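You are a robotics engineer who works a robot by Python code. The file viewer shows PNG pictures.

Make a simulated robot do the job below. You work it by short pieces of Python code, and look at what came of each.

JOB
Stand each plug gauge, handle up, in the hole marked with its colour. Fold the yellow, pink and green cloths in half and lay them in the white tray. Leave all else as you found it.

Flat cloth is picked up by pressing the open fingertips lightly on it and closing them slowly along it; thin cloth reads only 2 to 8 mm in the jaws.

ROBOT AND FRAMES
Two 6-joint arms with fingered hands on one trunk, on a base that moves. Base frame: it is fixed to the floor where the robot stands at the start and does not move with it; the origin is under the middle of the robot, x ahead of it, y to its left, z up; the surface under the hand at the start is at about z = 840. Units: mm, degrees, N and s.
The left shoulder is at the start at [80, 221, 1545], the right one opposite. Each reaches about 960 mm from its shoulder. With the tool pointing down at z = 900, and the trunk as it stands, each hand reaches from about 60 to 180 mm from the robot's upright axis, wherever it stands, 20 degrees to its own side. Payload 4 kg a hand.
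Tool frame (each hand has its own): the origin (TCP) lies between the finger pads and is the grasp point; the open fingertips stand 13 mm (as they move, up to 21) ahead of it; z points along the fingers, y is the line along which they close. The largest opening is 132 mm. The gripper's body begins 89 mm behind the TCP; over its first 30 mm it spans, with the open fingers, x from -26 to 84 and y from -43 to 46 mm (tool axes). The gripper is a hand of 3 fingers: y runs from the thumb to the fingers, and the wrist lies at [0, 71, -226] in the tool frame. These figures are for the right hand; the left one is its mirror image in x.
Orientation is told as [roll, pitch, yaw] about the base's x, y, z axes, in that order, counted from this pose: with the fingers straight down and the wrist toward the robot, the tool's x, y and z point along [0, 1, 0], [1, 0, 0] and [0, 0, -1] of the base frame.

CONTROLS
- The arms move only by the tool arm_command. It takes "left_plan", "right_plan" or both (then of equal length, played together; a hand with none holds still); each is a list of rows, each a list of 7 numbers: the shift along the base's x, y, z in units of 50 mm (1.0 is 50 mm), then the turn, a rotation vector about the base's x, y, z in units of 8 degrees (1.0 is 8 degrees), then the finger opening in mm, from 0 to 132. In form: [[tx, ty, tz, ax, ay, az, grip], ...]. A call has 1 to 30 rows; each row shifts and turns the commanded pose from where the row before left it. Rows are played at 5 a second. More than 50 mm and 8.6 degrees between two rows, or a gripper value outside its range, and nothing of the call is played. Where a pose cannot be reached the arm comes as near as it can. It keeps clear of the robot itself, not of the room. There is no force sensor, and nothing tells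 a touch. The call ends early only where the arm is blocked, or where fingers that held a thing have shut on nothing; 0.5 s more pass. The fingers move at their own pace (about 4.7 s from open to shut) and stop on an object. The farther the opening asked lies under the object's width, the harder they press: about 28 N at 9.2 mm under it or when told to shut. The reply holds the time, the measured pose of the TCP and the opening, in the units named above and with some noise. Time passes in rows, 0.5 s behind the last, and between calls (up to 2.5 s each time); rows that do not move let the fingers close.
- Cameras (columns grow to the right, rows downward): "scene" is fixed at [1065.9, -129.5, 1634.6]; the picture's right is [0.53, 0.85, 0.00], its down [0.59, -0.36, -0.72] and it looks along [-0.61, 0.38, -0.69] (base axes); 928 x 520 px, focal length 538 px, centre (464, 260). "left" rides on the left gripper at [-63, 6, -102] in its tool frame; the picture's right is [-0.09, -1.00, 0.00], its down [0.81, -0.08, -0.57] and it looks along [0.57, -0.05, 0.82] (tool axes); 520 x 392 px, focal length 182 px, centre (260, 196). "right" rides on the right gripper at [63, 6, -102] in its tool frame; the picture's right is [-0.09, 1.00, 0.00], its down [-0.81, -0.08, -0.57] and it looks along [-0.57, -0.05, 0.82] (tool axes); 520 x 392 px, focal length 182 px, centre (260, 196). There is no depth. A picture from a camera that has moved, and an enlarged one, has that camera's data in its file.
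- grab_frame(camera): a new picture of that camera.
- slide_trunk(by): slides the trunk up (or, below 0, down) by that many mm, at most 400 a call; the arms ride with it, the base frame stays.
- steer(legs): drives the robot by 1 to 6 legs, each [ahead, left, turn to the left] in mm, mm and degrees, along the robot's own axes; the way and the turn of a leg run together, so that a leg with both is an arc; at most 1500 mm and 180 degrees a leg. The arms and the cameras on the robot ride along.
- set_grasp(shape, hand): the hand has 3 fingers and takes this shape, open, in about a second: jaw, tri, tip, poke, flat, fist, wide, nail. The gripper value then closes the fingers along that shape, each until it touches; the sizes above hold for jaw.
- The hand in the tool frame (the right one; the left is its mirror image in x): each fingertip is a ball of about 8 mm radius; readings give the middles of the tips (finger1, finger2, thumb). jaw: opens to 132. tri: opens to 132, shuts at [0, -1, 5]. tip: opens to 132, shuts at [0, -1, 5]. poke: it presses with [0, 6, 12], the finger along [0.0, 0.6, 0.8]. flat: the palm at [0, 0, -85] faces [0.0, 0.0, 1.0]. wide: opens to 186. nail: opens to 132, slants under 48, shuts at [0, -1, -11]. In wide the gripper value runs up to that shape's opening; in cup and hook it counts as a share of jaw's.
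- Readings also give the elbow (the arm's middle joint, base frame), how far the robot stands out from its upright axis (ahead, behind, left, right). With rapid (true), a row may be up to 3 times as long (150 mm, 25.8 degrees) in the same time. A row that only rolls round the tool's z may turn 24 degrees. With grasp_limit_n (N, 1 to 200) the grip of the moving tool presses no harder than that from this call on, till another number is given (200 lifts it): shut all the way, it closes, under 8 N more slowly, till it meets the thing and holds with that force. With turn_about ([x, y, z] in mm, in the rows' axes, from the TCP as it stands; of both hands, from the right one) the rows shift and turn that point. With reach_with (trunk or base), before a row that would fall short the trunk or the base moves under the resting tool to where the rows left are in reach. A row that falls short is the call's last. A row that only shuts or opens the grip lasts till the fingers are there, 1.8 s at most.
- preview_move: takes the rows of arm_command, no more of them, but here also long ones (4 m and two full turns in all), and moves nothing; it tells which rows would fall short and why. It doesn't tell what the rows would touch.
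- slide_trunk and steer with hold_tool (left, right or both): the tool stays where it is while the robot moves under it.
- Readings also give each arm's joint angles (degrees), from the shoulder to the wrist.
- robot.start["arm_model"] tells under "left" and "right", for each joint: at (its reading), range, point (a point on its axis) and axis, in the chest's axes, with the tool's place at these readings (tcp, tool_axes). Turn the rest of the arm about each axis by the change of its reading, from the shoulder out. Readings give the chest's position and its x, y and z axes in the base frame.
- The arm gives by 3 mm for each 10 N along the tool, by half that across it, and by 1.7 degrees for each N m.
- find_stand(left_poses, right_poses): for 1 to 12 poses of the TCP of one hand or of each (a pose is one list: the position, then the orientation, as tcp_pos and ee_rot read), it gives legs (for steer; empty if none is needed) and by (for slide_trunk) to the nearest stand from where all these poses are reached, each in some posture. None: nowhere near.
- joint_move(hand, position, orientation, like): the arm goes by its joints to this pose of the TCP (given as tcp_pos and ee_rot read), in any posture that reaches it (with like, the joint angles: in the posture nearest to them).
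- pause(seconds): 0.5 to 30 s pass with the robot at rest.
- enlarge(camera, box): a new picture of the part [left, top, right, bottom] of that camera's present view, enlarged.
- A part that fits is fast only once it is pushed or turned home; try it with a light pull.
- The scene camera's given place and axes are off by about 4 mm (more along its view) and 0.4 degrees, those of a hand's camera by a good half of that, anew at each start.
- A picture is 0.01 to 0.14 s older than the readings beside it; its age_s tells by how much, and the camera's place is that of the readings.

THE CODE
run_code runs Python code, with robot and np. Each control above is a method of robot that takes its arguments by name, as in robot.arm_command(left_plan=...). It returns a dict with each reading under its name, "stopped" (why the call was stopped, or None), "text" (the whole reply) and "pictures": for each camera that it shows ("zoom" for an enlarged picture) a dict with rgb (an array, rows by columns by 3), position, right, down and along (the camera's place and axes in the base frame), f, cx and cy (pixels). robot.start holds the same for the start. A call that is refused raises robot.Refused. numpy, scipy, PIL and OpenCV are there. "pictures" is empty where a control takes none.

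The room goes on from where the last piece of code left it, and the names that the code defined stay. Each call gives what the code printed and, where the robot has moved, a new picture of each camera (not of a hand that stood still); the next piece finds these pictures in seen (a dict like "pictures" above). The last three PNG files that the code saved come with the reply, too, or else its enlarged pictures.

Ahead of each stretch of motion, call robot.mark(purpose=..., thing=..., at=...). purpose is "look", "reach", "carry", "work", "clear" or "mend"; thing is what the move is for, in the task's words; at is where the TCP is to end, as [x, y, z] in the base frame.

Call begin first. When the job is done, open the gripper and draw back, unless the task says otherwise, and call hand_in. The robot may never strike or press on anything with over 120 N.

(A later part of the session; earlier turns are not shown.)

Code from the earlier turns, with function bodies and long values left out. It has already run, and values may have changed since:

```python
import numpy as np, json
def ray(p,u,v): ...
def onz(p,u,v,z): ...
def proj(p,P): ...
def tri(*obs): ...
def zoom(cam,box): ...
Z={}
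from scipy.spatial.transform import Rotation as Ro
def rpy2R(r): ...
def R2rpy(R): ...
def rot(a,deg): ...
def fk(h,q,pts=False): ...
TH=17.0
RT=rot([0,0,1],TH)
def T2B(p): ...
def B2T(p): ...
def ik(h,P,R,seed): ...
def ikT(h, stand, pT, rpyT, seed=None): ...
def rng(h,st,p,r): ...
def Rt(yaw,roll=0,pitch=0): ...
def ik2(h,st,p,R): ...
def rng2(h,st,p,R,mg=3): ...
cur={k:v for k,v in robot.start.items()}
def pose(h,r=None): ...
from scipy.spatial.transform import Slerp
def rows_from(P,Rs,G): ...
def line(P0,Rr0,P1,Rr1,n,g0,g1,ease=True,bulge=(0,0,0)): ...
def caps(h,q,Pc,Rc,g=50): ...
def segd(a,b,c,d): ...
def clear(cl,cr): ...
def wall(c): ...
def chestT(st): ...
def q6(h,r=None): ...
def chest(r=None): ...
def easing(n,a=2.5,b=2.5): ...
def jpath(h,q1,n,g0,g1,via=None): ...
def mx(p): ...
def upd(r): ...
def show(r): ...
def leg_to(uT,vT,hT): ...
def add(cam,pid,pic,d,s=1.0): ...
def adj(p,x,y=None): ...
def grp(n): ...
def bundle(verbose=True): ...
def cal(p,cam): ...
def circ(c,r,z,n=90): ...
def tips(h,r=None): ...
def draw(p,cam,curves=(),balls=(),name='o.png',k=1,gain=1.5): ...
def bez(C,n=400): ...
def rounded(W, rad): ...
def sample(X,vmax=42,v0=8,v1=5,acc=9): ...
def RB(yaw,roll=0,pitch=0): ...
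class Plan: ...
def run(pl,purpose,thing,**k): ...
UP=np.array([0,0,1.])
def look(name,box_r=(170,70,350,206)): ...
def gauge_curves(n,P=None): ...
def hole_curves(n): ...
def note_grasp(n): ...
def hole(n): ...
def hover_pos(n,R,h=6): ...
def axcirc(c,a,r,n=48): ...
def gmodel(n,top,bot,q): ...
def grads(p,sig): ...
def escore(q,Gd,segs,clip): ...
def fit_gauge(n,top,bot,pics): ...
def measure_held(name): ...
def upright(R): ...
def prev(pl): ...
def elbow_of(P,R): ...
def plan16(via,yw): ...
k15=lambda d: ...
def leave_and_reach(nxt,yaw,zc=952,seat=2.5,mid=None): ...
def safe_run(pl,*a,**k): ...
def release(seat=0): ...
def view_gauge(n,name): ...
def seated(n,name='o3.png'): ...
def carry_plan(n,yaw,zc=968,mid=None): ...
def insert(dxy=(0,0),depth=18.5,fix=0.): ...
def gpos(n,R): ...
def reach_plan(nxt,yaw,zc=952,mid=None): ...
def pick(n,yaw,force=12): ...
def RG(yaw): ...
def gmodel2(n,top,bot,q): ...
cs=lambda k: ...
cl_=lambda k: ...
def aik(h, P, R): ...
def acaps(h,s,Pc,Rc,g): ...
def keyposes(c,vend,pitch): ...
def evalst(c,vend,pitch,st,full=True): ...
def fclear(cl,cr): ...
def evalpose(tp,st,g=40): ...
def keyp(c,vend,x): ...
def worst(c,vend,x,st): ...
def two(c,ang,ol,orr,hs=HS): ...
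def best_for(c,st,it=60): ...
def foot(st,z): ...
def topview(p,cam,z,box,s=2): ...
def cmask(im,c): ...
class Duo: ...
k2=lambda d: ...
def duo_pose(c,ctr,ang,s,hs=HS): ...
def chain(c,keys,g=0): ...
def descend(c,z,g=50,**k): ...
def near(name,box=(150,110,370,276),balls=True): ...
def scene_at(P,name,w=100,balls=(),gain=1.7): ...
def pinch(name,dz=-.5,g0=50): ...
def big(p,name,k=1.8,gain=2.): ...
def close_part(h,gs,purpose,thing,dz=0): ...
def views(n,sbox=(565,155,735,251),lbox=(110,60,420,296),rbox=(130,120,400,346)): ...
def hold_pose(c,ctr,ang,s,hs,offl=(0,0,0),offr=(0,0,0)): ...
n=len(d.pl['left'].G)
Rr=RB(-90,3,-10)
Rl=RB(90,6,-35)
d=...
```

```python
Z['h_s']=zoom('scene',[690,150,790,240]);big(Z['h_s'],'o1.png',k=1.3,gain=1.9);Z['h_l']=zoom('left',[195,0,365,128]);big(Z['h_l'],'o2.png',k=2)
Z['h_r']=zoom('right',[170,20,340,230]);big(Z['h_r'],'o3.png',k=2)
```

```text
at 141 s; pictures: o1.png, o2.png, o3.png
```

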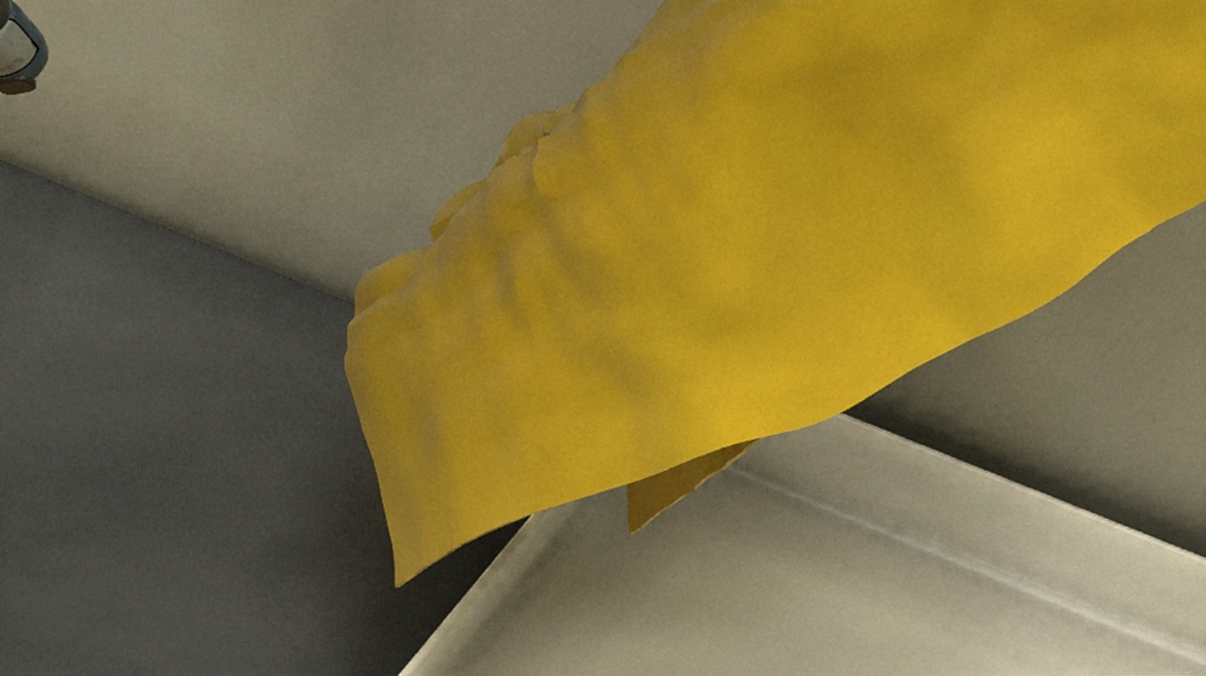

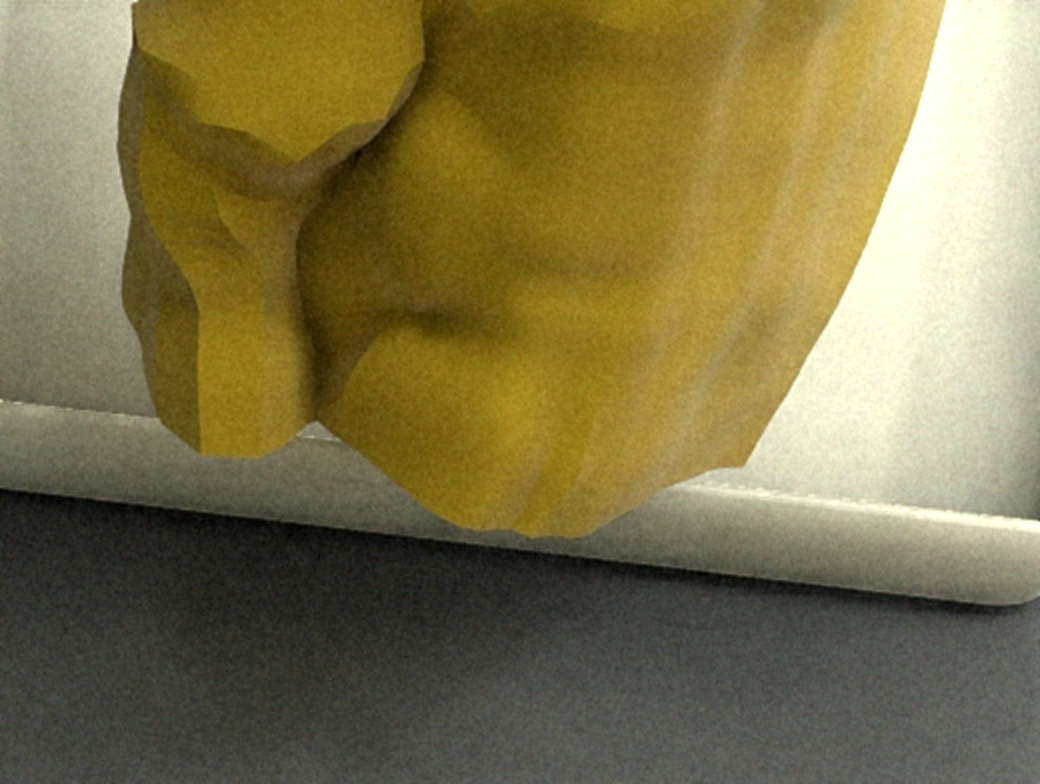

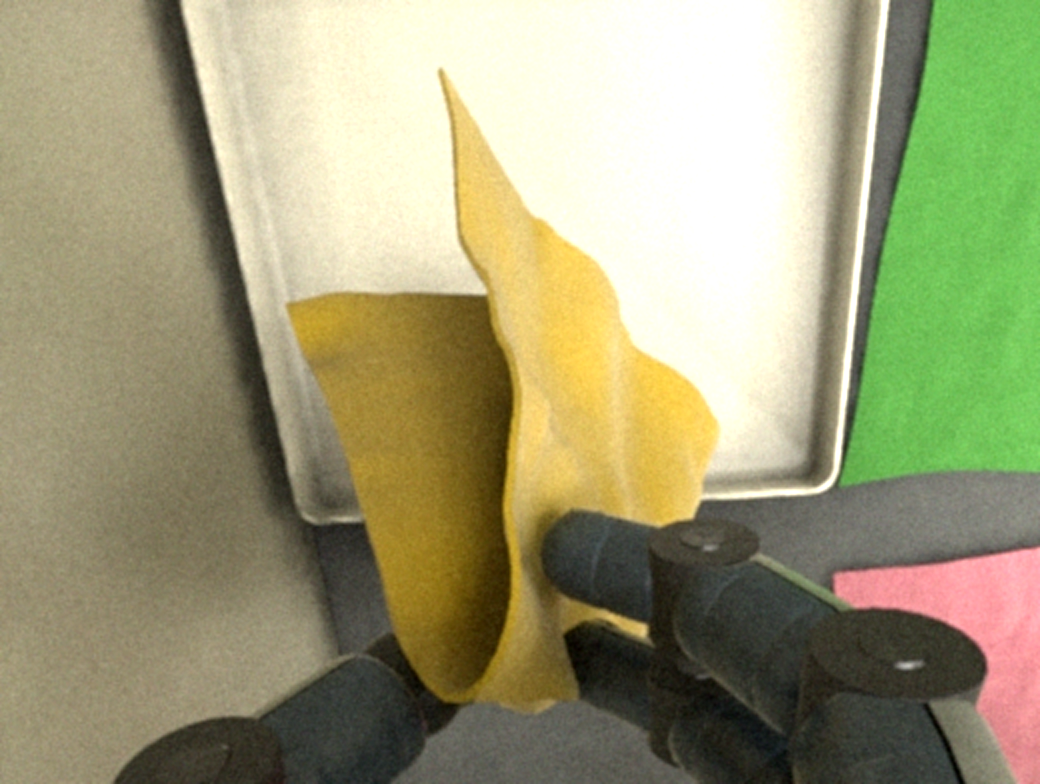

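```python
ps,pl__,pr_=cal(Z['h_s'],'scene'),cal(Z['h_l'],'left'),cal(Z['h_r'],'right');ps8=cal(Z['m8s'],'scene')
def epi(pa,uva,pb,zs):
    for z in zs:
        X=onz(pa,*uva,z);print('   ',z,B2T(X),proj(pb,X)*(1.3 if pb is ps else 2))
for n,o in dict(y4=((ps,398/1.3,587/1.3),(pl__,747/2,465/2)),lobeR=((ps,346/1.3,362/1.3),(pl__,575/2,537/2)),lobeR2=((ps,357/1.3,282/1.3),(pl__,465/2,525/2)),y3=((ps8,813/1.2,322/1.2),(pr_,441/2,69/2)),crest=((ps8,708/1.2,140/1.2),(pr_,470/2,700/2))).items():
    X,e=tri(*o);print(n,B2T(X),e)
for n,uv in dict(lobeL=(225,457),trough=(316,421),bump=(290,170),lobeRtop=(430,95),Ledge=(122,290)).items():
    print(n);epi(pl__,(uv[0]/2,uv[1]/2),ps,(940,955,970,985,1000,1015,1030))
print('y1');epi(ps,(631/1.3,533/1.3),pl__,(880,895,910,925))
print('y2');epi(pr_,(288/2,304/2),ps,(1040,1060,1080))
```

```text
y4 [800.  558.6 900.2] [array([-1.3,  0.3]), array([-0.3, -1.1])]
lobeR [758.  593.6 938.1] [array([-0.7,  0.2]), array([-0.2, -0.8])]
lobeR2 [749.3 612.  951.7] [array([ 0.1, -0. ]), array([0.1, 0.2])]
y3 [ 944.7  618.  1082.2] [array([0.2, 0. ]), array([0.1, 0.3])]
crest [ 855.2  609.2 1167.5] [array([-3. , -3.6]), array([  1. , -11.2])]
lobeL
    940 [763.5 655.5 940. ] [454.3 266.9]
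    955 [753.9 651.4 955. ] [432.6 217.8]
    970 [744.2 647.3 970. ] [410.6 167.9]
    985 [734.5 643.3 985. ] [388.3 117.4]
    1000 [ 724.8  639.2 1000. ] [365.7  66.2]
    1015 [ 715.2  635.1 1015. ] [342.8  14.3]
    1030 [ 705.5  631.  1030. ] [319.5 -38.4]
trough
    940 [771.5 640.6 940. ] [460.4 300.7]
    955 [761.2 637.7 955. ] [438.1 248.6]
    970 [750.9 634.7 970. ] [415.5 195.9]
    985 [740.6 631.8 985. ] [392.6 142.6]
    1000 [ 730.3  628.9 1000. ] [369.4  88.6]
    1015 [ 720.  626. 1015.] [345.9  33.9]
    1030 [ 709.7  623.1 1030. ] [322.1 -21.5]
bump
    940 [814.3 650.8 940. ] [622.4 343.3]
    955 [800.6 647.1 955. ] [587.8 287.5]
    970 [787.  643.4 970. ] [553.  231.1]
    985 [773.4 639.6 985. ] [517.8 174.1]
    1000 [ 759.7  635.9 1000. ] [482.2 116.5]
    1015 [ 746.1  632.2 1015. ] [446.2  58.4]
    1030 [ 732.4  628.5 1030. ] [409.9  -0.4]
lobeRtop
    940 [829.7 628.3 940. ] [646.8 401.8]
    955 [814.8 626.4 955. ] [610.  340.7]
    970 [800.  624.4 970. ] [572.8 279.1]
    985 [785.2 622.5 985. ] [535.3 217.1]
    1000 [ 770.3  620.5 1000. ] [497.6 154.6]
    1015 [ 755.5  618.6 1015. ] [459.5  91.6]
    1030 [ 740.6  616.6 1030. ] [421.2  28.1]
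Ledge
    940 [790.4 677.2 940. ] [575.1 269.4]
    955 [778.7 671.4 955. ] [544.7 220. ]
    970 [766.9 665.7 970. ] [513.9 170. ]
    985 [755.1 659.9 985. ] [482.6 119.2]
    1000 [ 743.3  654.1 1000. ] [451.   67.8]
    1015 [ 731.6  648.3 1015. ] [418.9  15.7]
    1030 [ 719.8  642.6 1030. ] [386.3 -37.2]
y1
    880 [836.5 654.5 880. ] [319.8 316. ]
    895 [839.4 632.9 895. ] [414.8 257.3]
    910 [842.3 611.3 910. ] [523.1 190.4]
    925 [845.2 589.7 925. ] [647.7 113.4]
y2
    1040 [ 910.4  675.3 1040. ] [1164.9  135.8]
    1060 [ 909.   667.3 1060. ] [1184.3   81.4]
    1080 [ 907.6  659.2 1080. ] [1204.3   25. ]
at 141 s; pictures: none, as the robot has not moved
```

```python
Rl=RB(90,2,-54);a=Rl[:,2];crest=T2B([764,637,995])
pl=Plan('left',50).go([crest-a*75,crest-a*32],R=Rl,g=42,rad=30,vmax=18,v0=6,v1=5,acc=5)
d=Duo(50,3);d.pl['left']=pl
for i in range(len(pl.P)-1): d.add('right',d.pl['right'].P[0],d.pl['right'].R[0],3)
print(d.check(),prev(pl));r=safe_run(pl,'mend','yellow cloth')
Z['h_s']=zoom('scene',[670,130,790,230]);big(Z['h_s'],'o1.png',k=1.3,gain=1.9);Z['h_l']=zoom('left',[150,50,380,223]);big(Z['h_l'],'o2.png',k=2)
```

```text
{'n': 9, 'steps': [array([16.6,  3. ]), array([0., 0.])], 'lq4': (39, 0), 'lbody': (38, 5), 'wall': (22, 9)} every row is in reach
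mend yellow cloth rows 9 t 143.0 stop None T [ 738.2  635.6 1014.2] err [ 0.1 -0.3  0.4] [-0.2  0.1  0.2] w 43.7 [[-11.8, 30.7, 4.9], [12.7, 29.7, 5.3], [-0.2, -30.4, 4.1]] chest z 1545.1
at 143 s; pictures: scene, left, o1.png, o2.png
```

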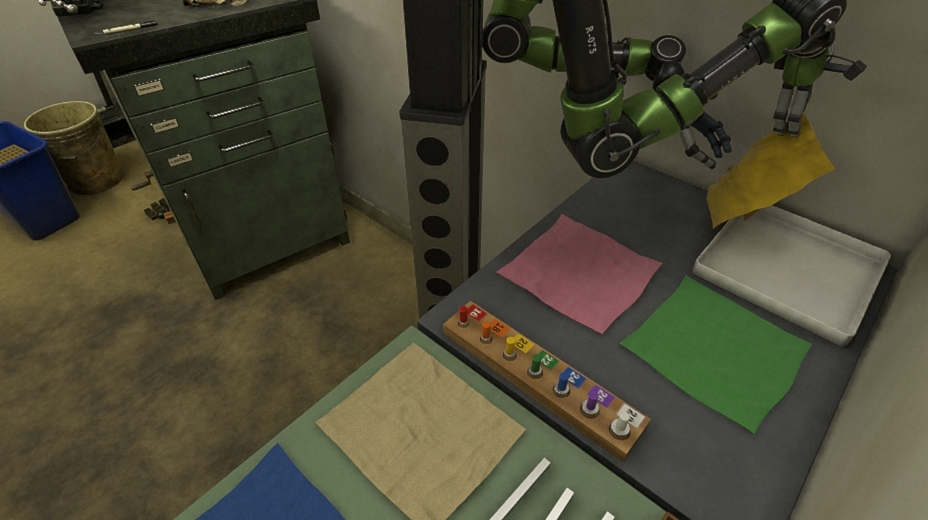

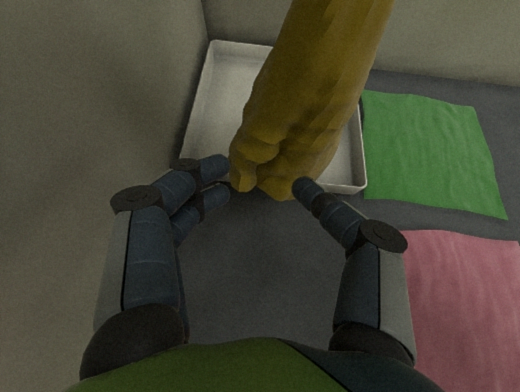

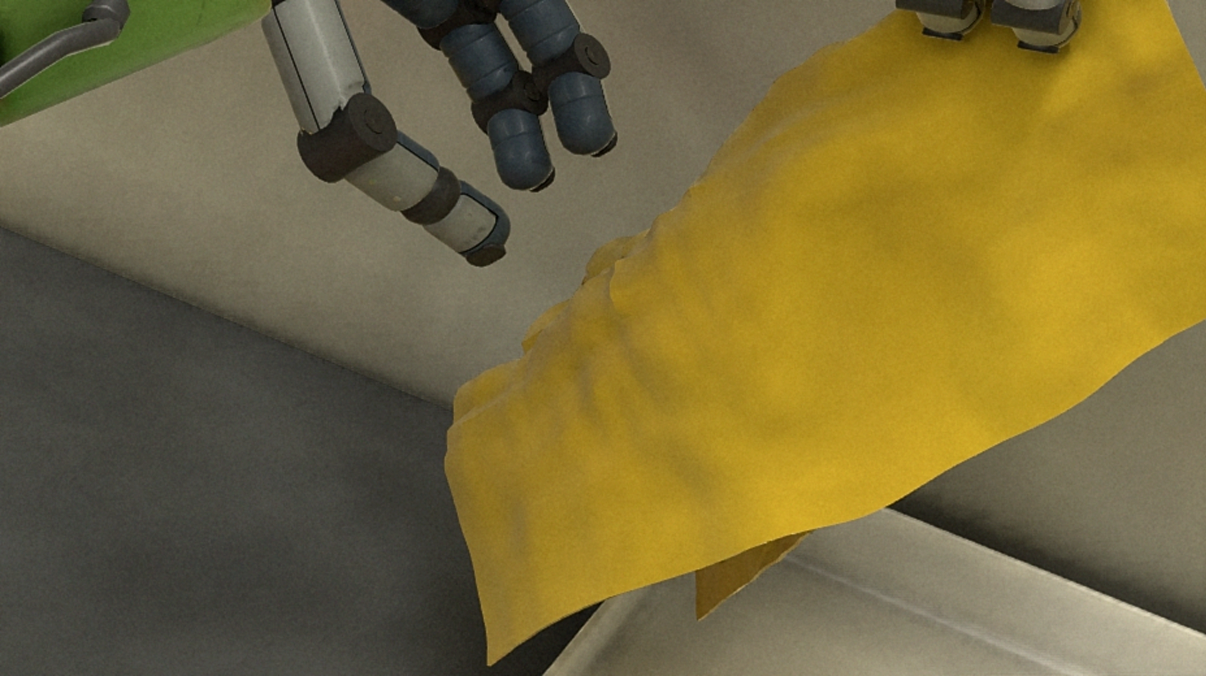

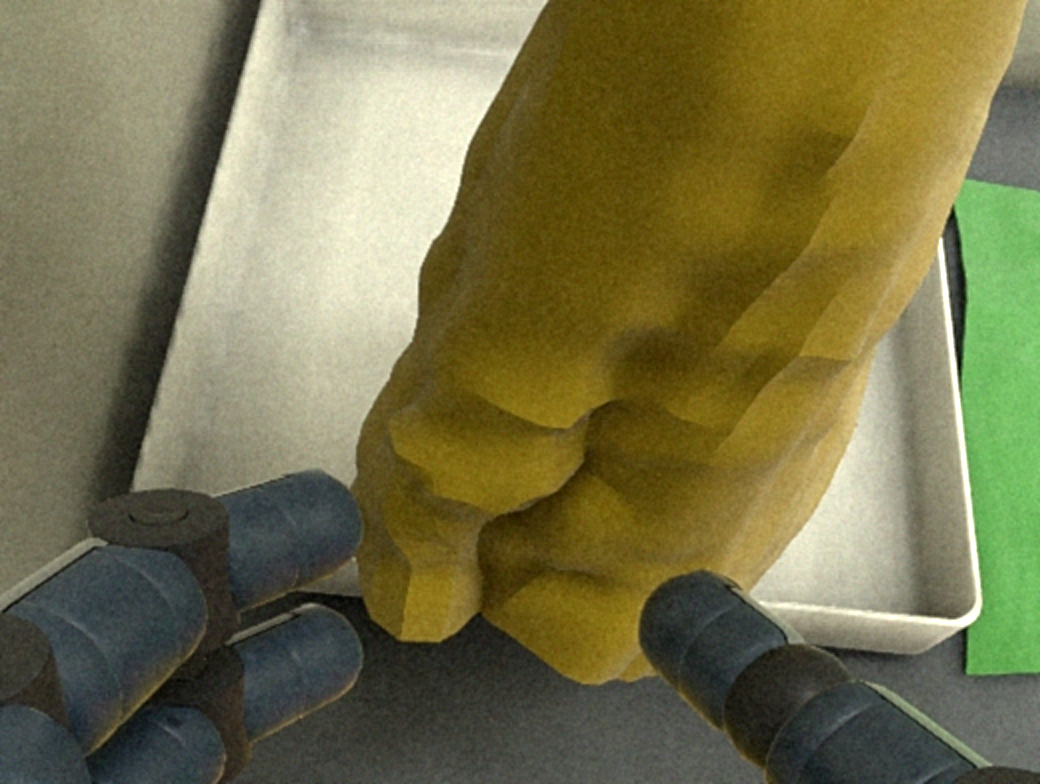

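```python
pn=cal(Z['h_l'],'left');P,R=pose('left')
for n,(a_,b_) in dict(lobeL=((201,454),(403,640)),lobeLcrease=((199,310),(411,566)),trough=((316,421),(481,613)),bumpfront=((293,165),(495,505)),bumpR=((423,60),(583,455)),bumpL=((140,50),(393,432)),dimple=((420,322),(575,572)),lobeR=((535,537),(590,684)),y4=((747,465),(655,678))).items():
    X,e=tri((pl__,a_[0]/2,a_[1]/2),(pn,b_[0]/2,b_[1]/2));print(n,B2T(X),'tool',R.T@(X-P),e)
ps=cal(Z['h_s'],'scene')
X,e=tri((ps,611/1.3,292/1.3),(pn,800/2,357/2));print('Rridge',B2T(X),R.T@(X-P),e)
X,e=tri((ps,615/1.3,240/1.3),(pn,560/2,425/2));print('bump2',B2T(X),R.T@(X-P),e)
```

```text
lobeL [758.4 656.9 948.4] tool [41.1 19.5 55.9] [array([ 1.2, -0.8]), array([-0.9,  0.5])]
lobeLcrease [770.2 655.7 963.8] tool [21.7 18.2 56.3] [array([ 0.9, -0.7]), array([-0.7,  0.4])]
trough [768.9 639.5 944.2] tool [38.4  1.7 66.2] [array([ 1. , -0.7]), array([-0.7,  0.4])]
bumpfront [775.5 639.1 984.1] tool [ 2.3  1.8 48. ] [array([ 2.1, -2. ]), array([-1.5,  1. ])]
bumpR [785.2 622.9 990. ] tool [ -8.1 -14.5  51.7] [array([ 1.8, -2.1]), array([-1.2,  1. ])]
bumpL [789.7 661.5 983.5] tool [-5.7 23.8 60.6] [array([ 3.4, -3.4]), array([-2.4,  1.7])]
dimple [770.5 620.9 966.9] tool [ 19.2 -16.5  53.4] [array([ 3.8, -3.6]), array([-2.6,  1.9])]
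lobeR [763.5 604.4 922.7] tool [ 59.2 -33.5  73.2] [array([-12.1,   6.1]), array([ 8.5, -3.6])]
y4 [755.  584.7 958.6] tool [ 35.2 -52.3  44.6] [array([-50.3,   8.3]), array([34.2, -2.9])]
Rridge [ 788.7  590.4 1017.9] [-32.6 -46.7  36.9] [array([ 4.1, -1.1]), array([1.1, 4.4])]
bump2 [ 776.2  628.9 1011. ] [-19.8  -7.9  32.3] [array([ 2.1, -0.6]), array([0.7, 2.2])]
at 143 s; pictures: none, as the robot has not moved
```

```python
def ontool(p,uv,zt):
    o,d=ray(p,*uv);o=R.T@(o-P);d=R.T@d;return o+d*(zt-o[2])/d[2]
for zt in(50,62,75):
    print(zt,'L',[ontool(pn,(u/2,v/2),zt)[:2] for u,v in[(356,480),(385,390),(417,325),(440,235),(470,145)]])
    print(zt,'R',[ontool(pn,(u/2,v/2),zt)[:2] for u,v in[(800,530),(850,440),(875,345),(925,265),(965,170)]])
for n,X in dict(y4=(800,559,900),y1=(836,655,880),y3=(944.7,618,1082.2),pin=(850,602,1133)).items():print(n,R.T@(T2B(X)-P))
```

```text
50 L [array([-0. , 28.8]), array([-18.1,  23.4]), array([-30.,  18.]), array([-44.6,  14.7]), array([-57.7,  10.7])]
50 R [array([  2.5, -61.1]), array([-16.8, -65. ]), array([-34.2, -63.5]), array([-47.6, -67.4]), array([-61.6, -68.4])]
62 L [array([ 5.1, 30.5]), array([-14.4,  24.7]), array([-27.2,  18.8]), array([-42.9,  15.3]), array([-57.1,  10.9])]
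62 R [array([  7.9, -66.5]), array([-12.9, -70.6]), array([-31.7, -69.1]), array([-46.2, -73.2]), array([-61.3, -74.3])]
75 L [array([10.7, 32.4]), array([-10.3,  26.1]), array([-24.2,  19.7]), array([-41.1,  15.9]), array([-56.4,  11.2])]
75 R [array([ 13.7, -72.3]), array([ -8.7, -76.7]), array([-29. , -75.1]), array([-44.6, -79.6]), array([-60.9, -80.7])]
y4 [ 56.2 -80.4 114.5]
y1 [ 50.7  14.  158.7]
y3 [-176.6  -22.8  126. ]
pin [-161.7  -35.    19.1]
at 143 s; pictures: none, as the robot has not moved
```

```python
yv=np.array([5,88,41.]);yv/=np.linalg.norm(yv);xv=np.array([1,.17,.2]);xv-=yv*(xv@yv);xv/=np.linalg.norm(xv);zv=np.cross(xv,yv)
Rg_=R@np.c_[xv,yv,zv];Pg_=P+R@np.array([12,-25,86.])-Rg_[:,2]*5
print(B2T(Pg_),RT.T@Rg_)
Pr,Rr=pose('right')
def stnow():
    Pc,Rc=chest();c=B2T(Pc);return (c[0]-3.5,c[1]-4,np.degrees(np.arctan2(Rc[1,0],Rc[0,0]))-TH,c[2])
for yw in(15,25,35):
  for sh in([0,0,0],[0,-30,0],[20,-30,0]):
    Rz=rot([0,0,1],yw);X=lambda p:Pr+Rz@(p-Pr)+T2B(sh);o=[]
    for back in(70,0):
        m=evalpose({'left':(B2T(X(Pg_-Rg_[:,2]*back)),RT.T@Rz@Rg_),'right':(B2T(X(Pr)),RT.T@Rz@Rr)},stnow(),g=120);o.append({k:round(v) for k,v in m.items() if v<45})
    print(yw,sh,B2T(X(Pg_)),RT.T@Rz@Rg_[:,2],o)
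```

```text
[797.3 615.5 955.7] [[-0.5  0.3  0.8]
 [-0.1  0.9 -0.4]
 [-0.8 -0.3 -0.5]]
15 [0, 0, 0] [795.4 601.5 955.7] [ 0.9 -0.2 -0.5] [{'lbody': 44, 'wall': 4}, {'wall': 15}]
15 [0, -30, 0] [795.4 571.5 955.7] [ 0.9 -0.2 -0.5] [{'lbody': 45, 'wall': 34}, {}]
15 [20, -30, 0] [815.4 571.5 955.7] [ 0.9 -0.2 -0.5] [{'wall': 34}, {}]
25 [0, 0, 0] [796.3 592.2 955.7] [ 0.9 -0.  -0.5] [{}, {}]
25 [0, -30, 0] [796.3 562.2 955.7] [ 0.9 -0.  -0.5] [{}, {}]
25 [20, -30, 0] [816.3 562.2 955.7] [ 0.9 -0.  -0.5] [{}, {}]
35 [0, 0, 0] [798.7 583.1 955.7] [ 0.9  0.2 -0.5] [{'rj6': 44}, {'rj6': 44}]
35 [0, -30, 0] [798.7 553.1 955.7] [ 0.9  0.2 -0.5] [{'rj6': 37}, {'rj6': 37}]
35 [20, -30, 0] [818.7 553.1 955.7] [ 0.9  0.2 -0.5] [{'rj6': 35}, {'rj6': 35}]
at 143 s; pictures: none, as the robot has not moved
```

```python
Rz=rot([0,0,1],25);Pg2=Pr+Rz@(Pg_-Pr);Rg2=Rz@Rg_;Pl,Rl=pose('left')
d=Duo(43,3);sl=Slerp([0,1],Ro.from_matrix([Rl,Rg2]));pre_=Pg2-Rg2[:,2]*72
for i,t in enumerate(easing(13)[1:]):
    d.add('left',Pl+(pre_-Pl)*t,sl(t).as_matrix(),min(120,43+7*(i+1)));d.add('right',Pr,rot([0,0,1],25*t)@Rr,3)
print(d.check());d.run('mend','yellow cloth')
Z['h_s']=zoom('scene',[650,110,850,250]);Z['h_l']=zoom('left',[90,30,430,286])
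goal=[Pg2+Rg2@np.array(t) for t in cur['left_fingertips']]
draw(Z['h_s'],'scene',(),goal,'o1.png',k=1.2,gain=1.9);draw(Z['h_l'],'left',(),goal,'o2.png',k=2,gain=2);
```

```text
{'n': 13, 'steps': [array([4.5, 1.8]), array([0. , 2.2])], 'lbody': (42, 4), 'wall': (23, 0)}
mend yellow cloth t 146.1 stop None chest [284.0, 447.2, 1545.1]
  left T [731.6 591.9 987.6] err [-0.4 -0.6 -0.5] [-0.   0.1  0.1] w 122.1 [[-12.2, 68.1, 5.7], [12.6, 68.5, 5.4], [-0.1, -69.5, 4.9]]
  right T [ 849.5  601.3 1138.4] err [ 0.1 -0.2 -0.3] [-0.  -0.3  0.1] w 1.8 [[11.8, 9.2, 4.8], [-11.7, 8.7, 5.2], [-1.0, -7.8, 4.0]]
at 146 s; pictures: scene, right, left, o1.png, o2.png
```

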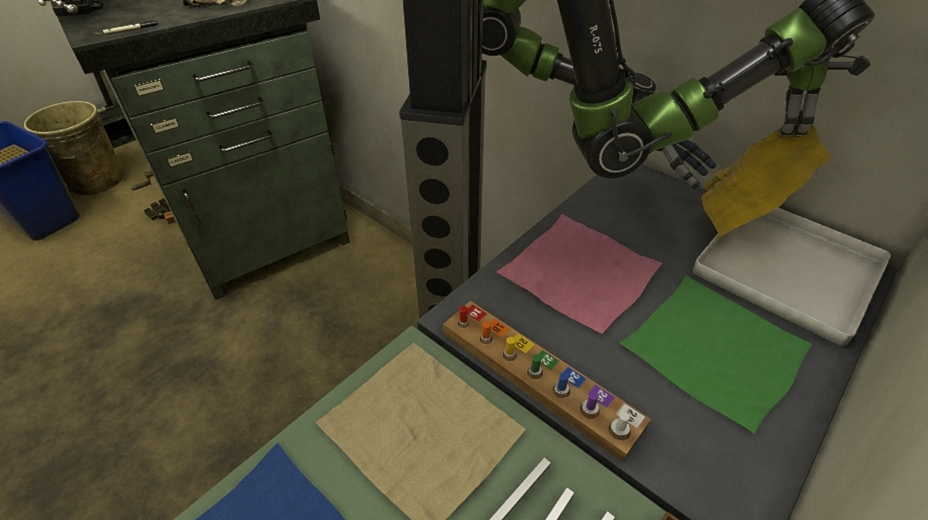

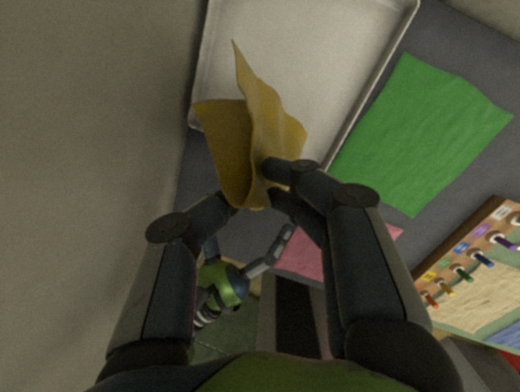

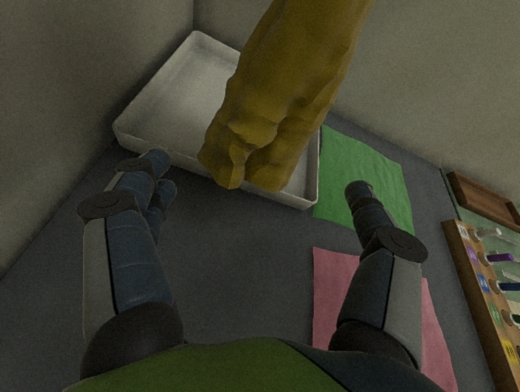

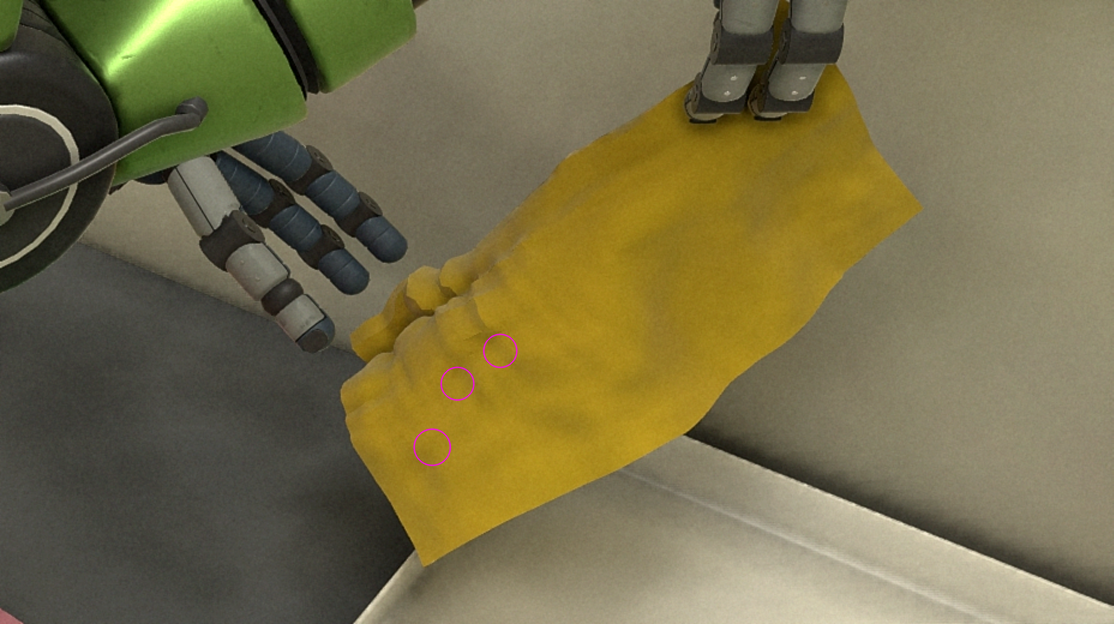

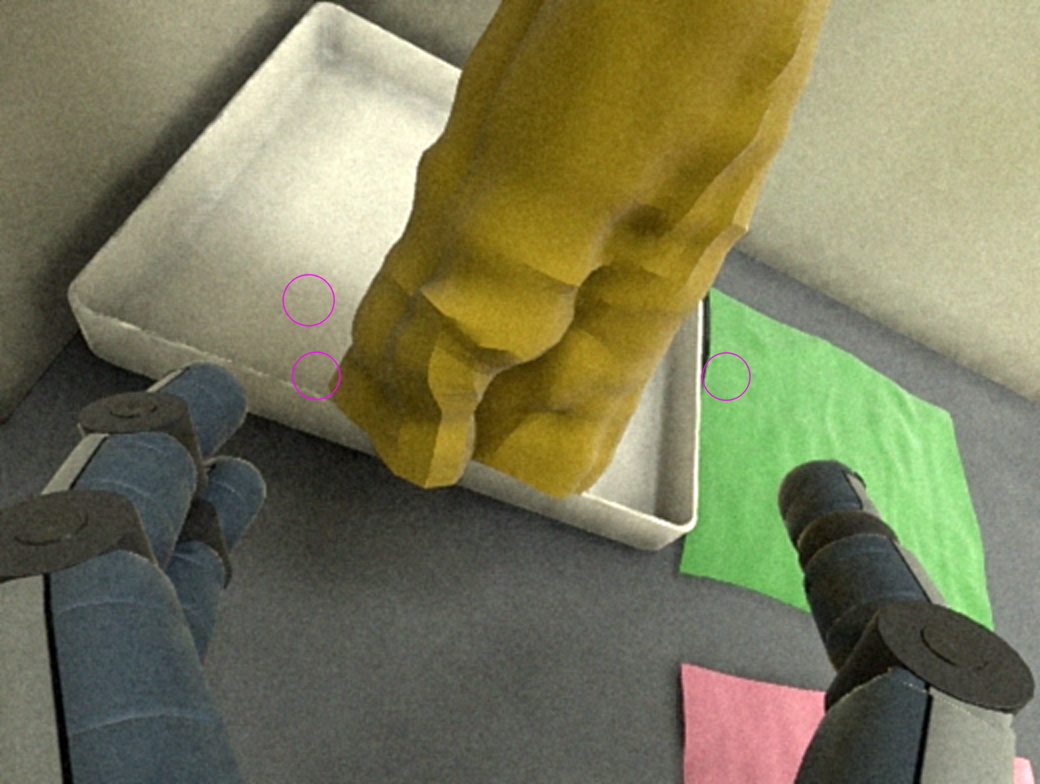

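```python
Pg3=Pg2+Rg2@np.array([-11,5,-2.])
pl=Plan('left',120).go([Pg3-Rg2[:,2]*45,Pg3],R=Rg2,rad=15,vmax=16,v0=6,v1=5,acc=5);r=safe_run(pl,'mend','yellow cloth')
Z['h_s']=zoom('scene',[650,110,850,250]);Z['h_l']=zoom('left',[90,60,430,316]);big(Z['h_s'],'o1.png',k=1.2,gain=1.9);big(Z['h_l'],'o2.png',k=2)
```

```text
mend yellow cloth rows 7 t 148.9 stop None T [798.6 600.1 964.8] err [ 0.1 -0.1  0.3] [-0.   0.1  0. ] w 122.1 [[-12.2, 68.1, 5.7], [12.6, 68.5, 5.4], [-0.1, -69.5, 4.9]] chest z 1545.1
at 149 s; pictures: scene, left, o1.png, o2.png
```

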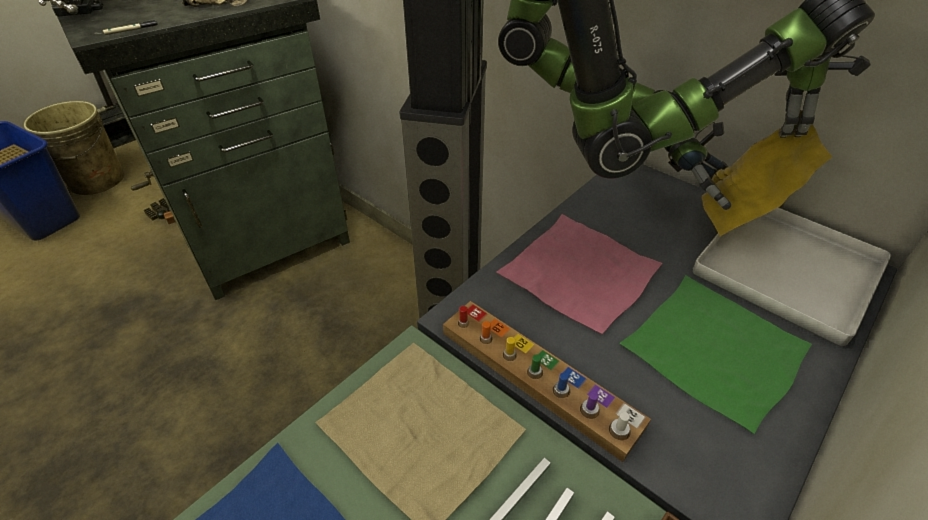

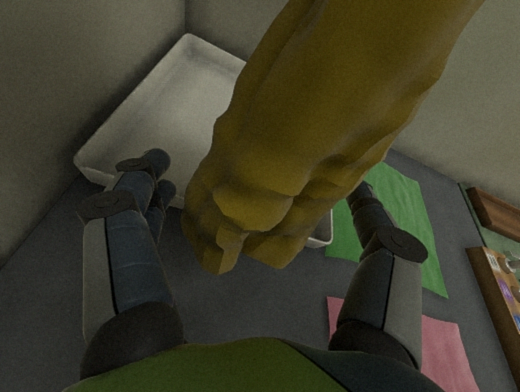

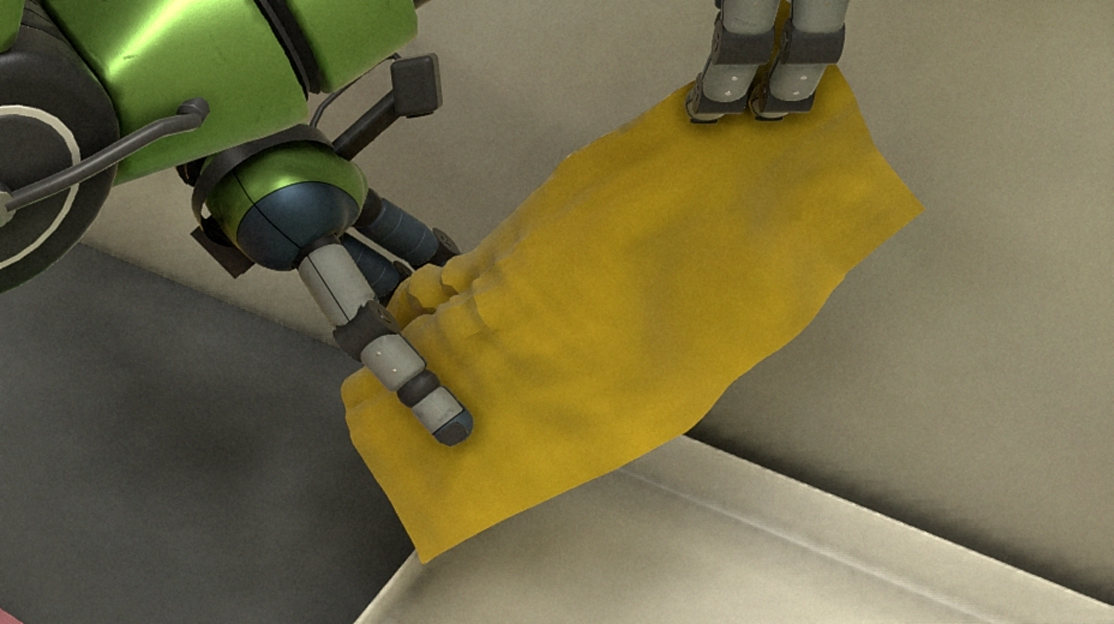

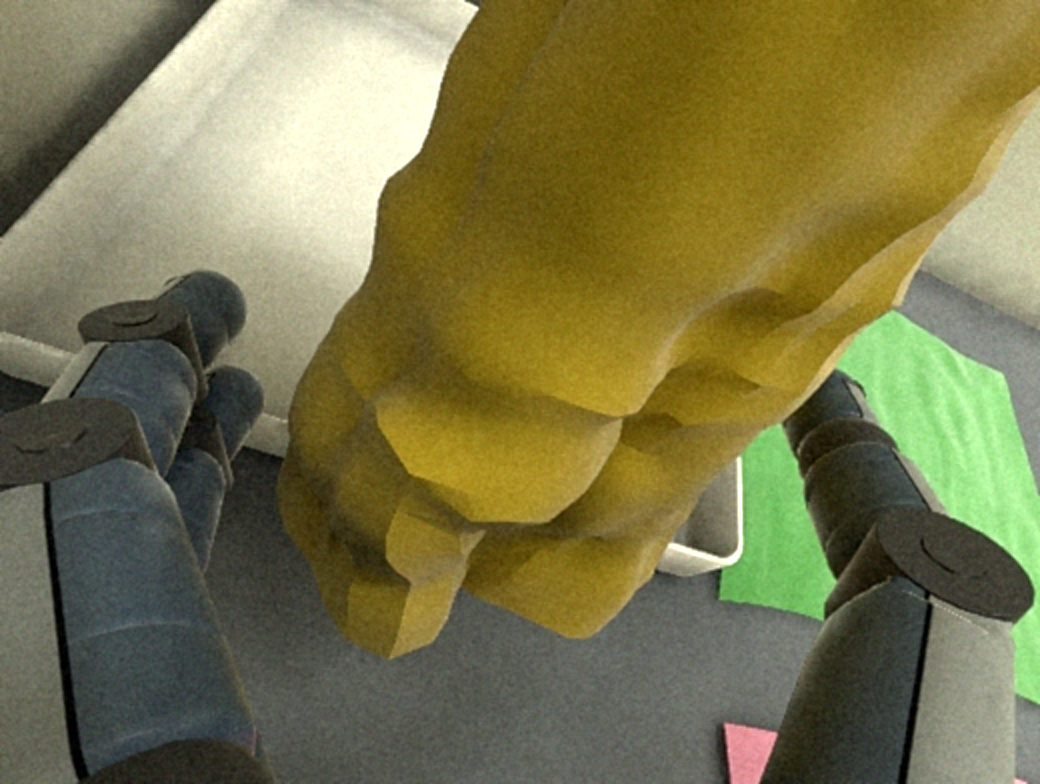

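```python
close_part('left',[90,60,40,28,18,10,3],'mend','yellow cloth')
Z['h_s']=zoom('scene',[650,110,850,250]);Z['h_l']=zoom('left',[90,60,430,316]);big(Z['h_s'],'o1.png',k=1.2,gain=1.9);big(Z['h_l'],'o2.png',k=1.7)
Z['h_r']=zoom('right',[150,20,360,280]);big(Z['h_r'],'o3.png',k=1.7)
```

```text
mend yellow cloth rows 7 t 152.0 stop None T [798.7 600.4 964.5] err [ 0.1  0.3 -0.3] [-0.   0.   0.1] w 10.1 [[-11.7, 8.3, 3.0], [12.3, 8.1, 3.4], [-0.1, -2.3, -1.4]] chest z 1545.1
at 152 s; pictures: scene, left, o1.png, o2.png, o3.png
```

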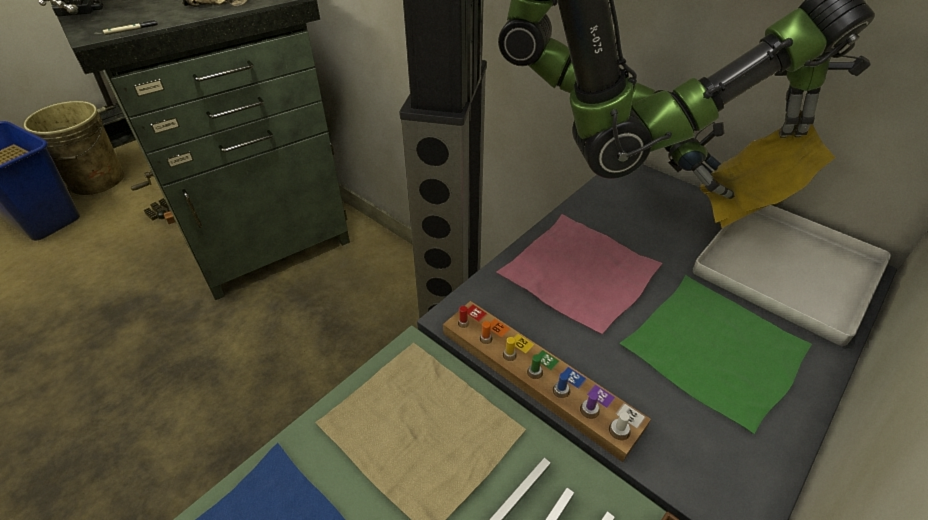

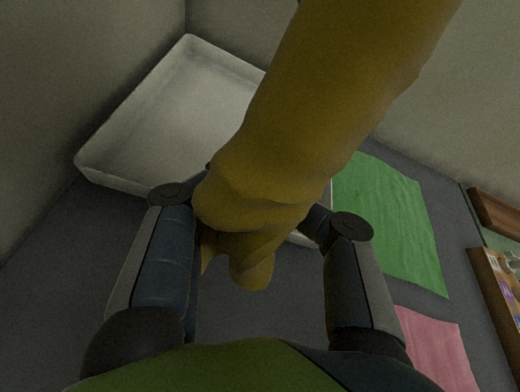

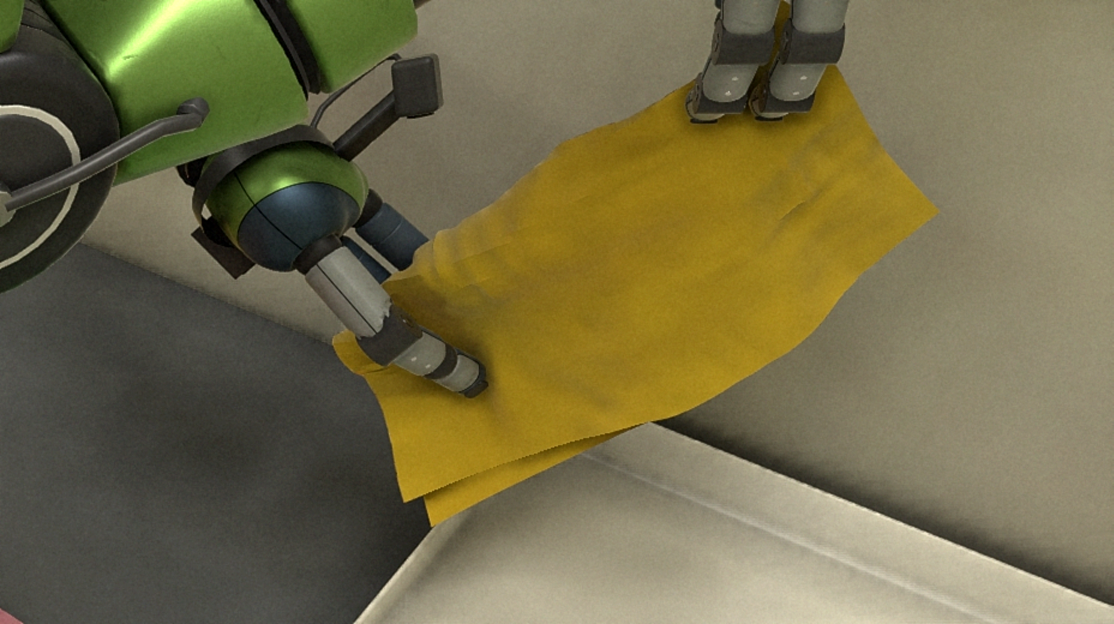

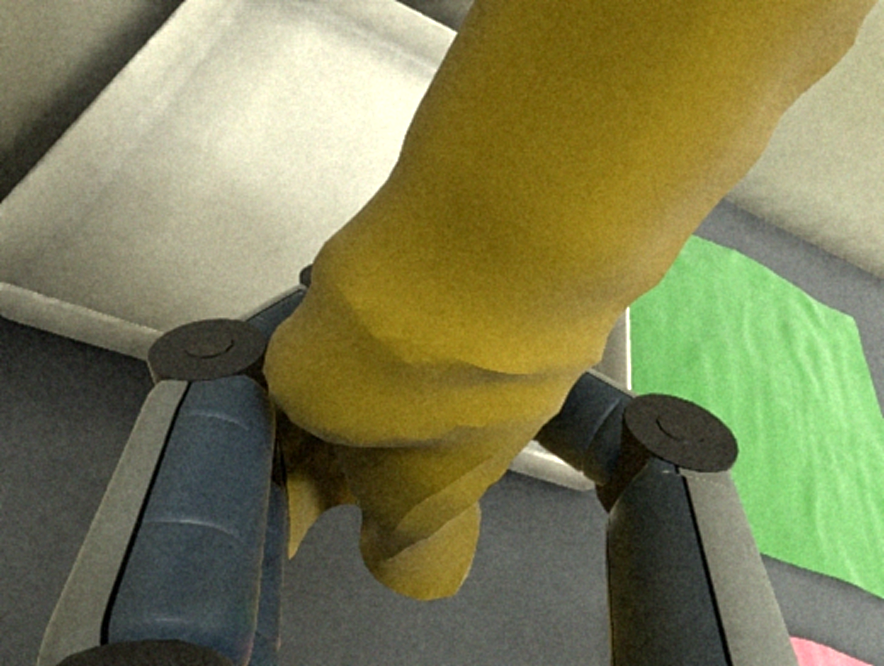

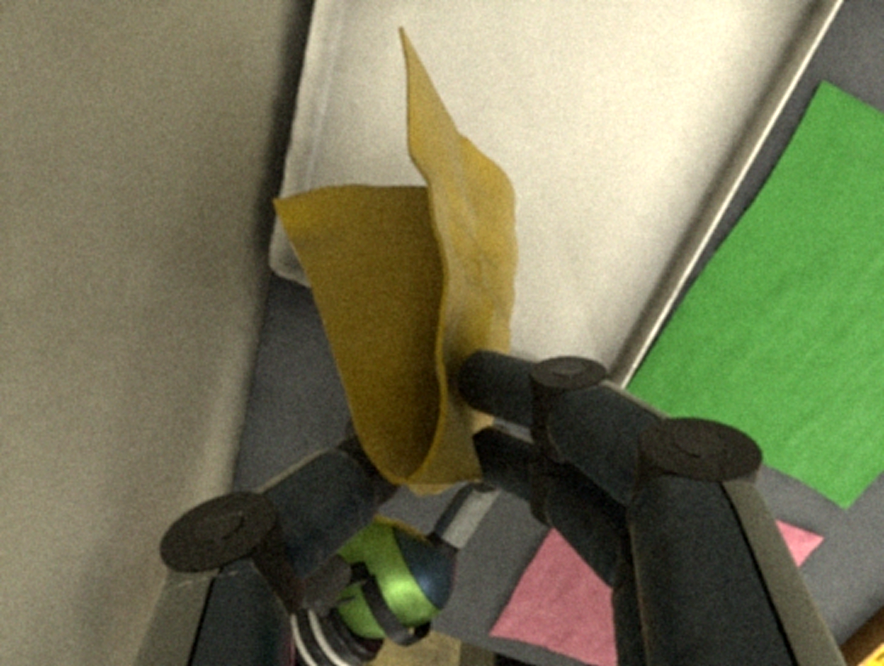

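```python
Pl,Rl=pose('left');Pr,Rr=pose('right');pl_t,pr_t=B2T(Pl),B2T(Pr)
L1=np.array([868,700,975.]);R1=np.array([1046,700,1018.]);Rl1=RB(90,28,-4);Rr1=RB(-90,22,-4)
v0=pr_t-pl_t;v1=R1-L1;n0,n1=np.linalg.norm(v0),np.linalg.norm(v1);w=np.cross(v0,v1);w=w/np.linalg.norm(w)*np.arccos(v0@v1/n0/n1);print(n0,n1)
sl,sr=Slerp([0,1],Ro.from_matrix([Rl,Rl1])),Slerp([0,1],Ro.from_matrix([Rr,Rr1]));d=Duo(3,3)
for t in easing(16,3,3)[1:]:
    l=pl_t+(L1-pl_t)*t+UP*12*np.sin(np.pi*t);rr=l+Ro.from_rotvec(w*t).apply(v0)/n0*(n0+(n1-n0)*t)
    d.add('left',T2B(l),sl(t).as_matrix(),3);d.add('right',T2B(rr),sr(t).as_matrix(),3)
print(d.check());d.run('carry','yellow cloth');views('c1',sbox=(690,110,928,300),lbox=(110,0,420,300),rbox=(110,20,420,340))
```

```text
181.15750053475563 183.12017911743098
{'n': 16, 'steps': [array([9.3, 5.1]), array([19. ,  2.1])], 'wall': (38, 16)}
carry yellow cloth t 155.9 stop None chest [286.3, 448.6, 1545.1]
  left T [868.1 698.7 975.8] err [ 0.1 -1.3  0.8] [-0.3 -0.2 -0.3] w 3.0 [[-12.1, 8.5, 4.5], [12.7, 9.4, 5.1], [0.2, -8.9, 4.1]]
  right T [1046.   699.5 1018. ] err [ 0.  -0.5  0. ] [ 0.2 -0.  -0. ] w 1.8 [[11.8, 9.2, 4.8], [-11.7, 8.7, 5.2], [-1.0, -7.8, 4.0]]
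at 156 s; pictures: scene, right, left, o1.png, o2.png, o3.png
```

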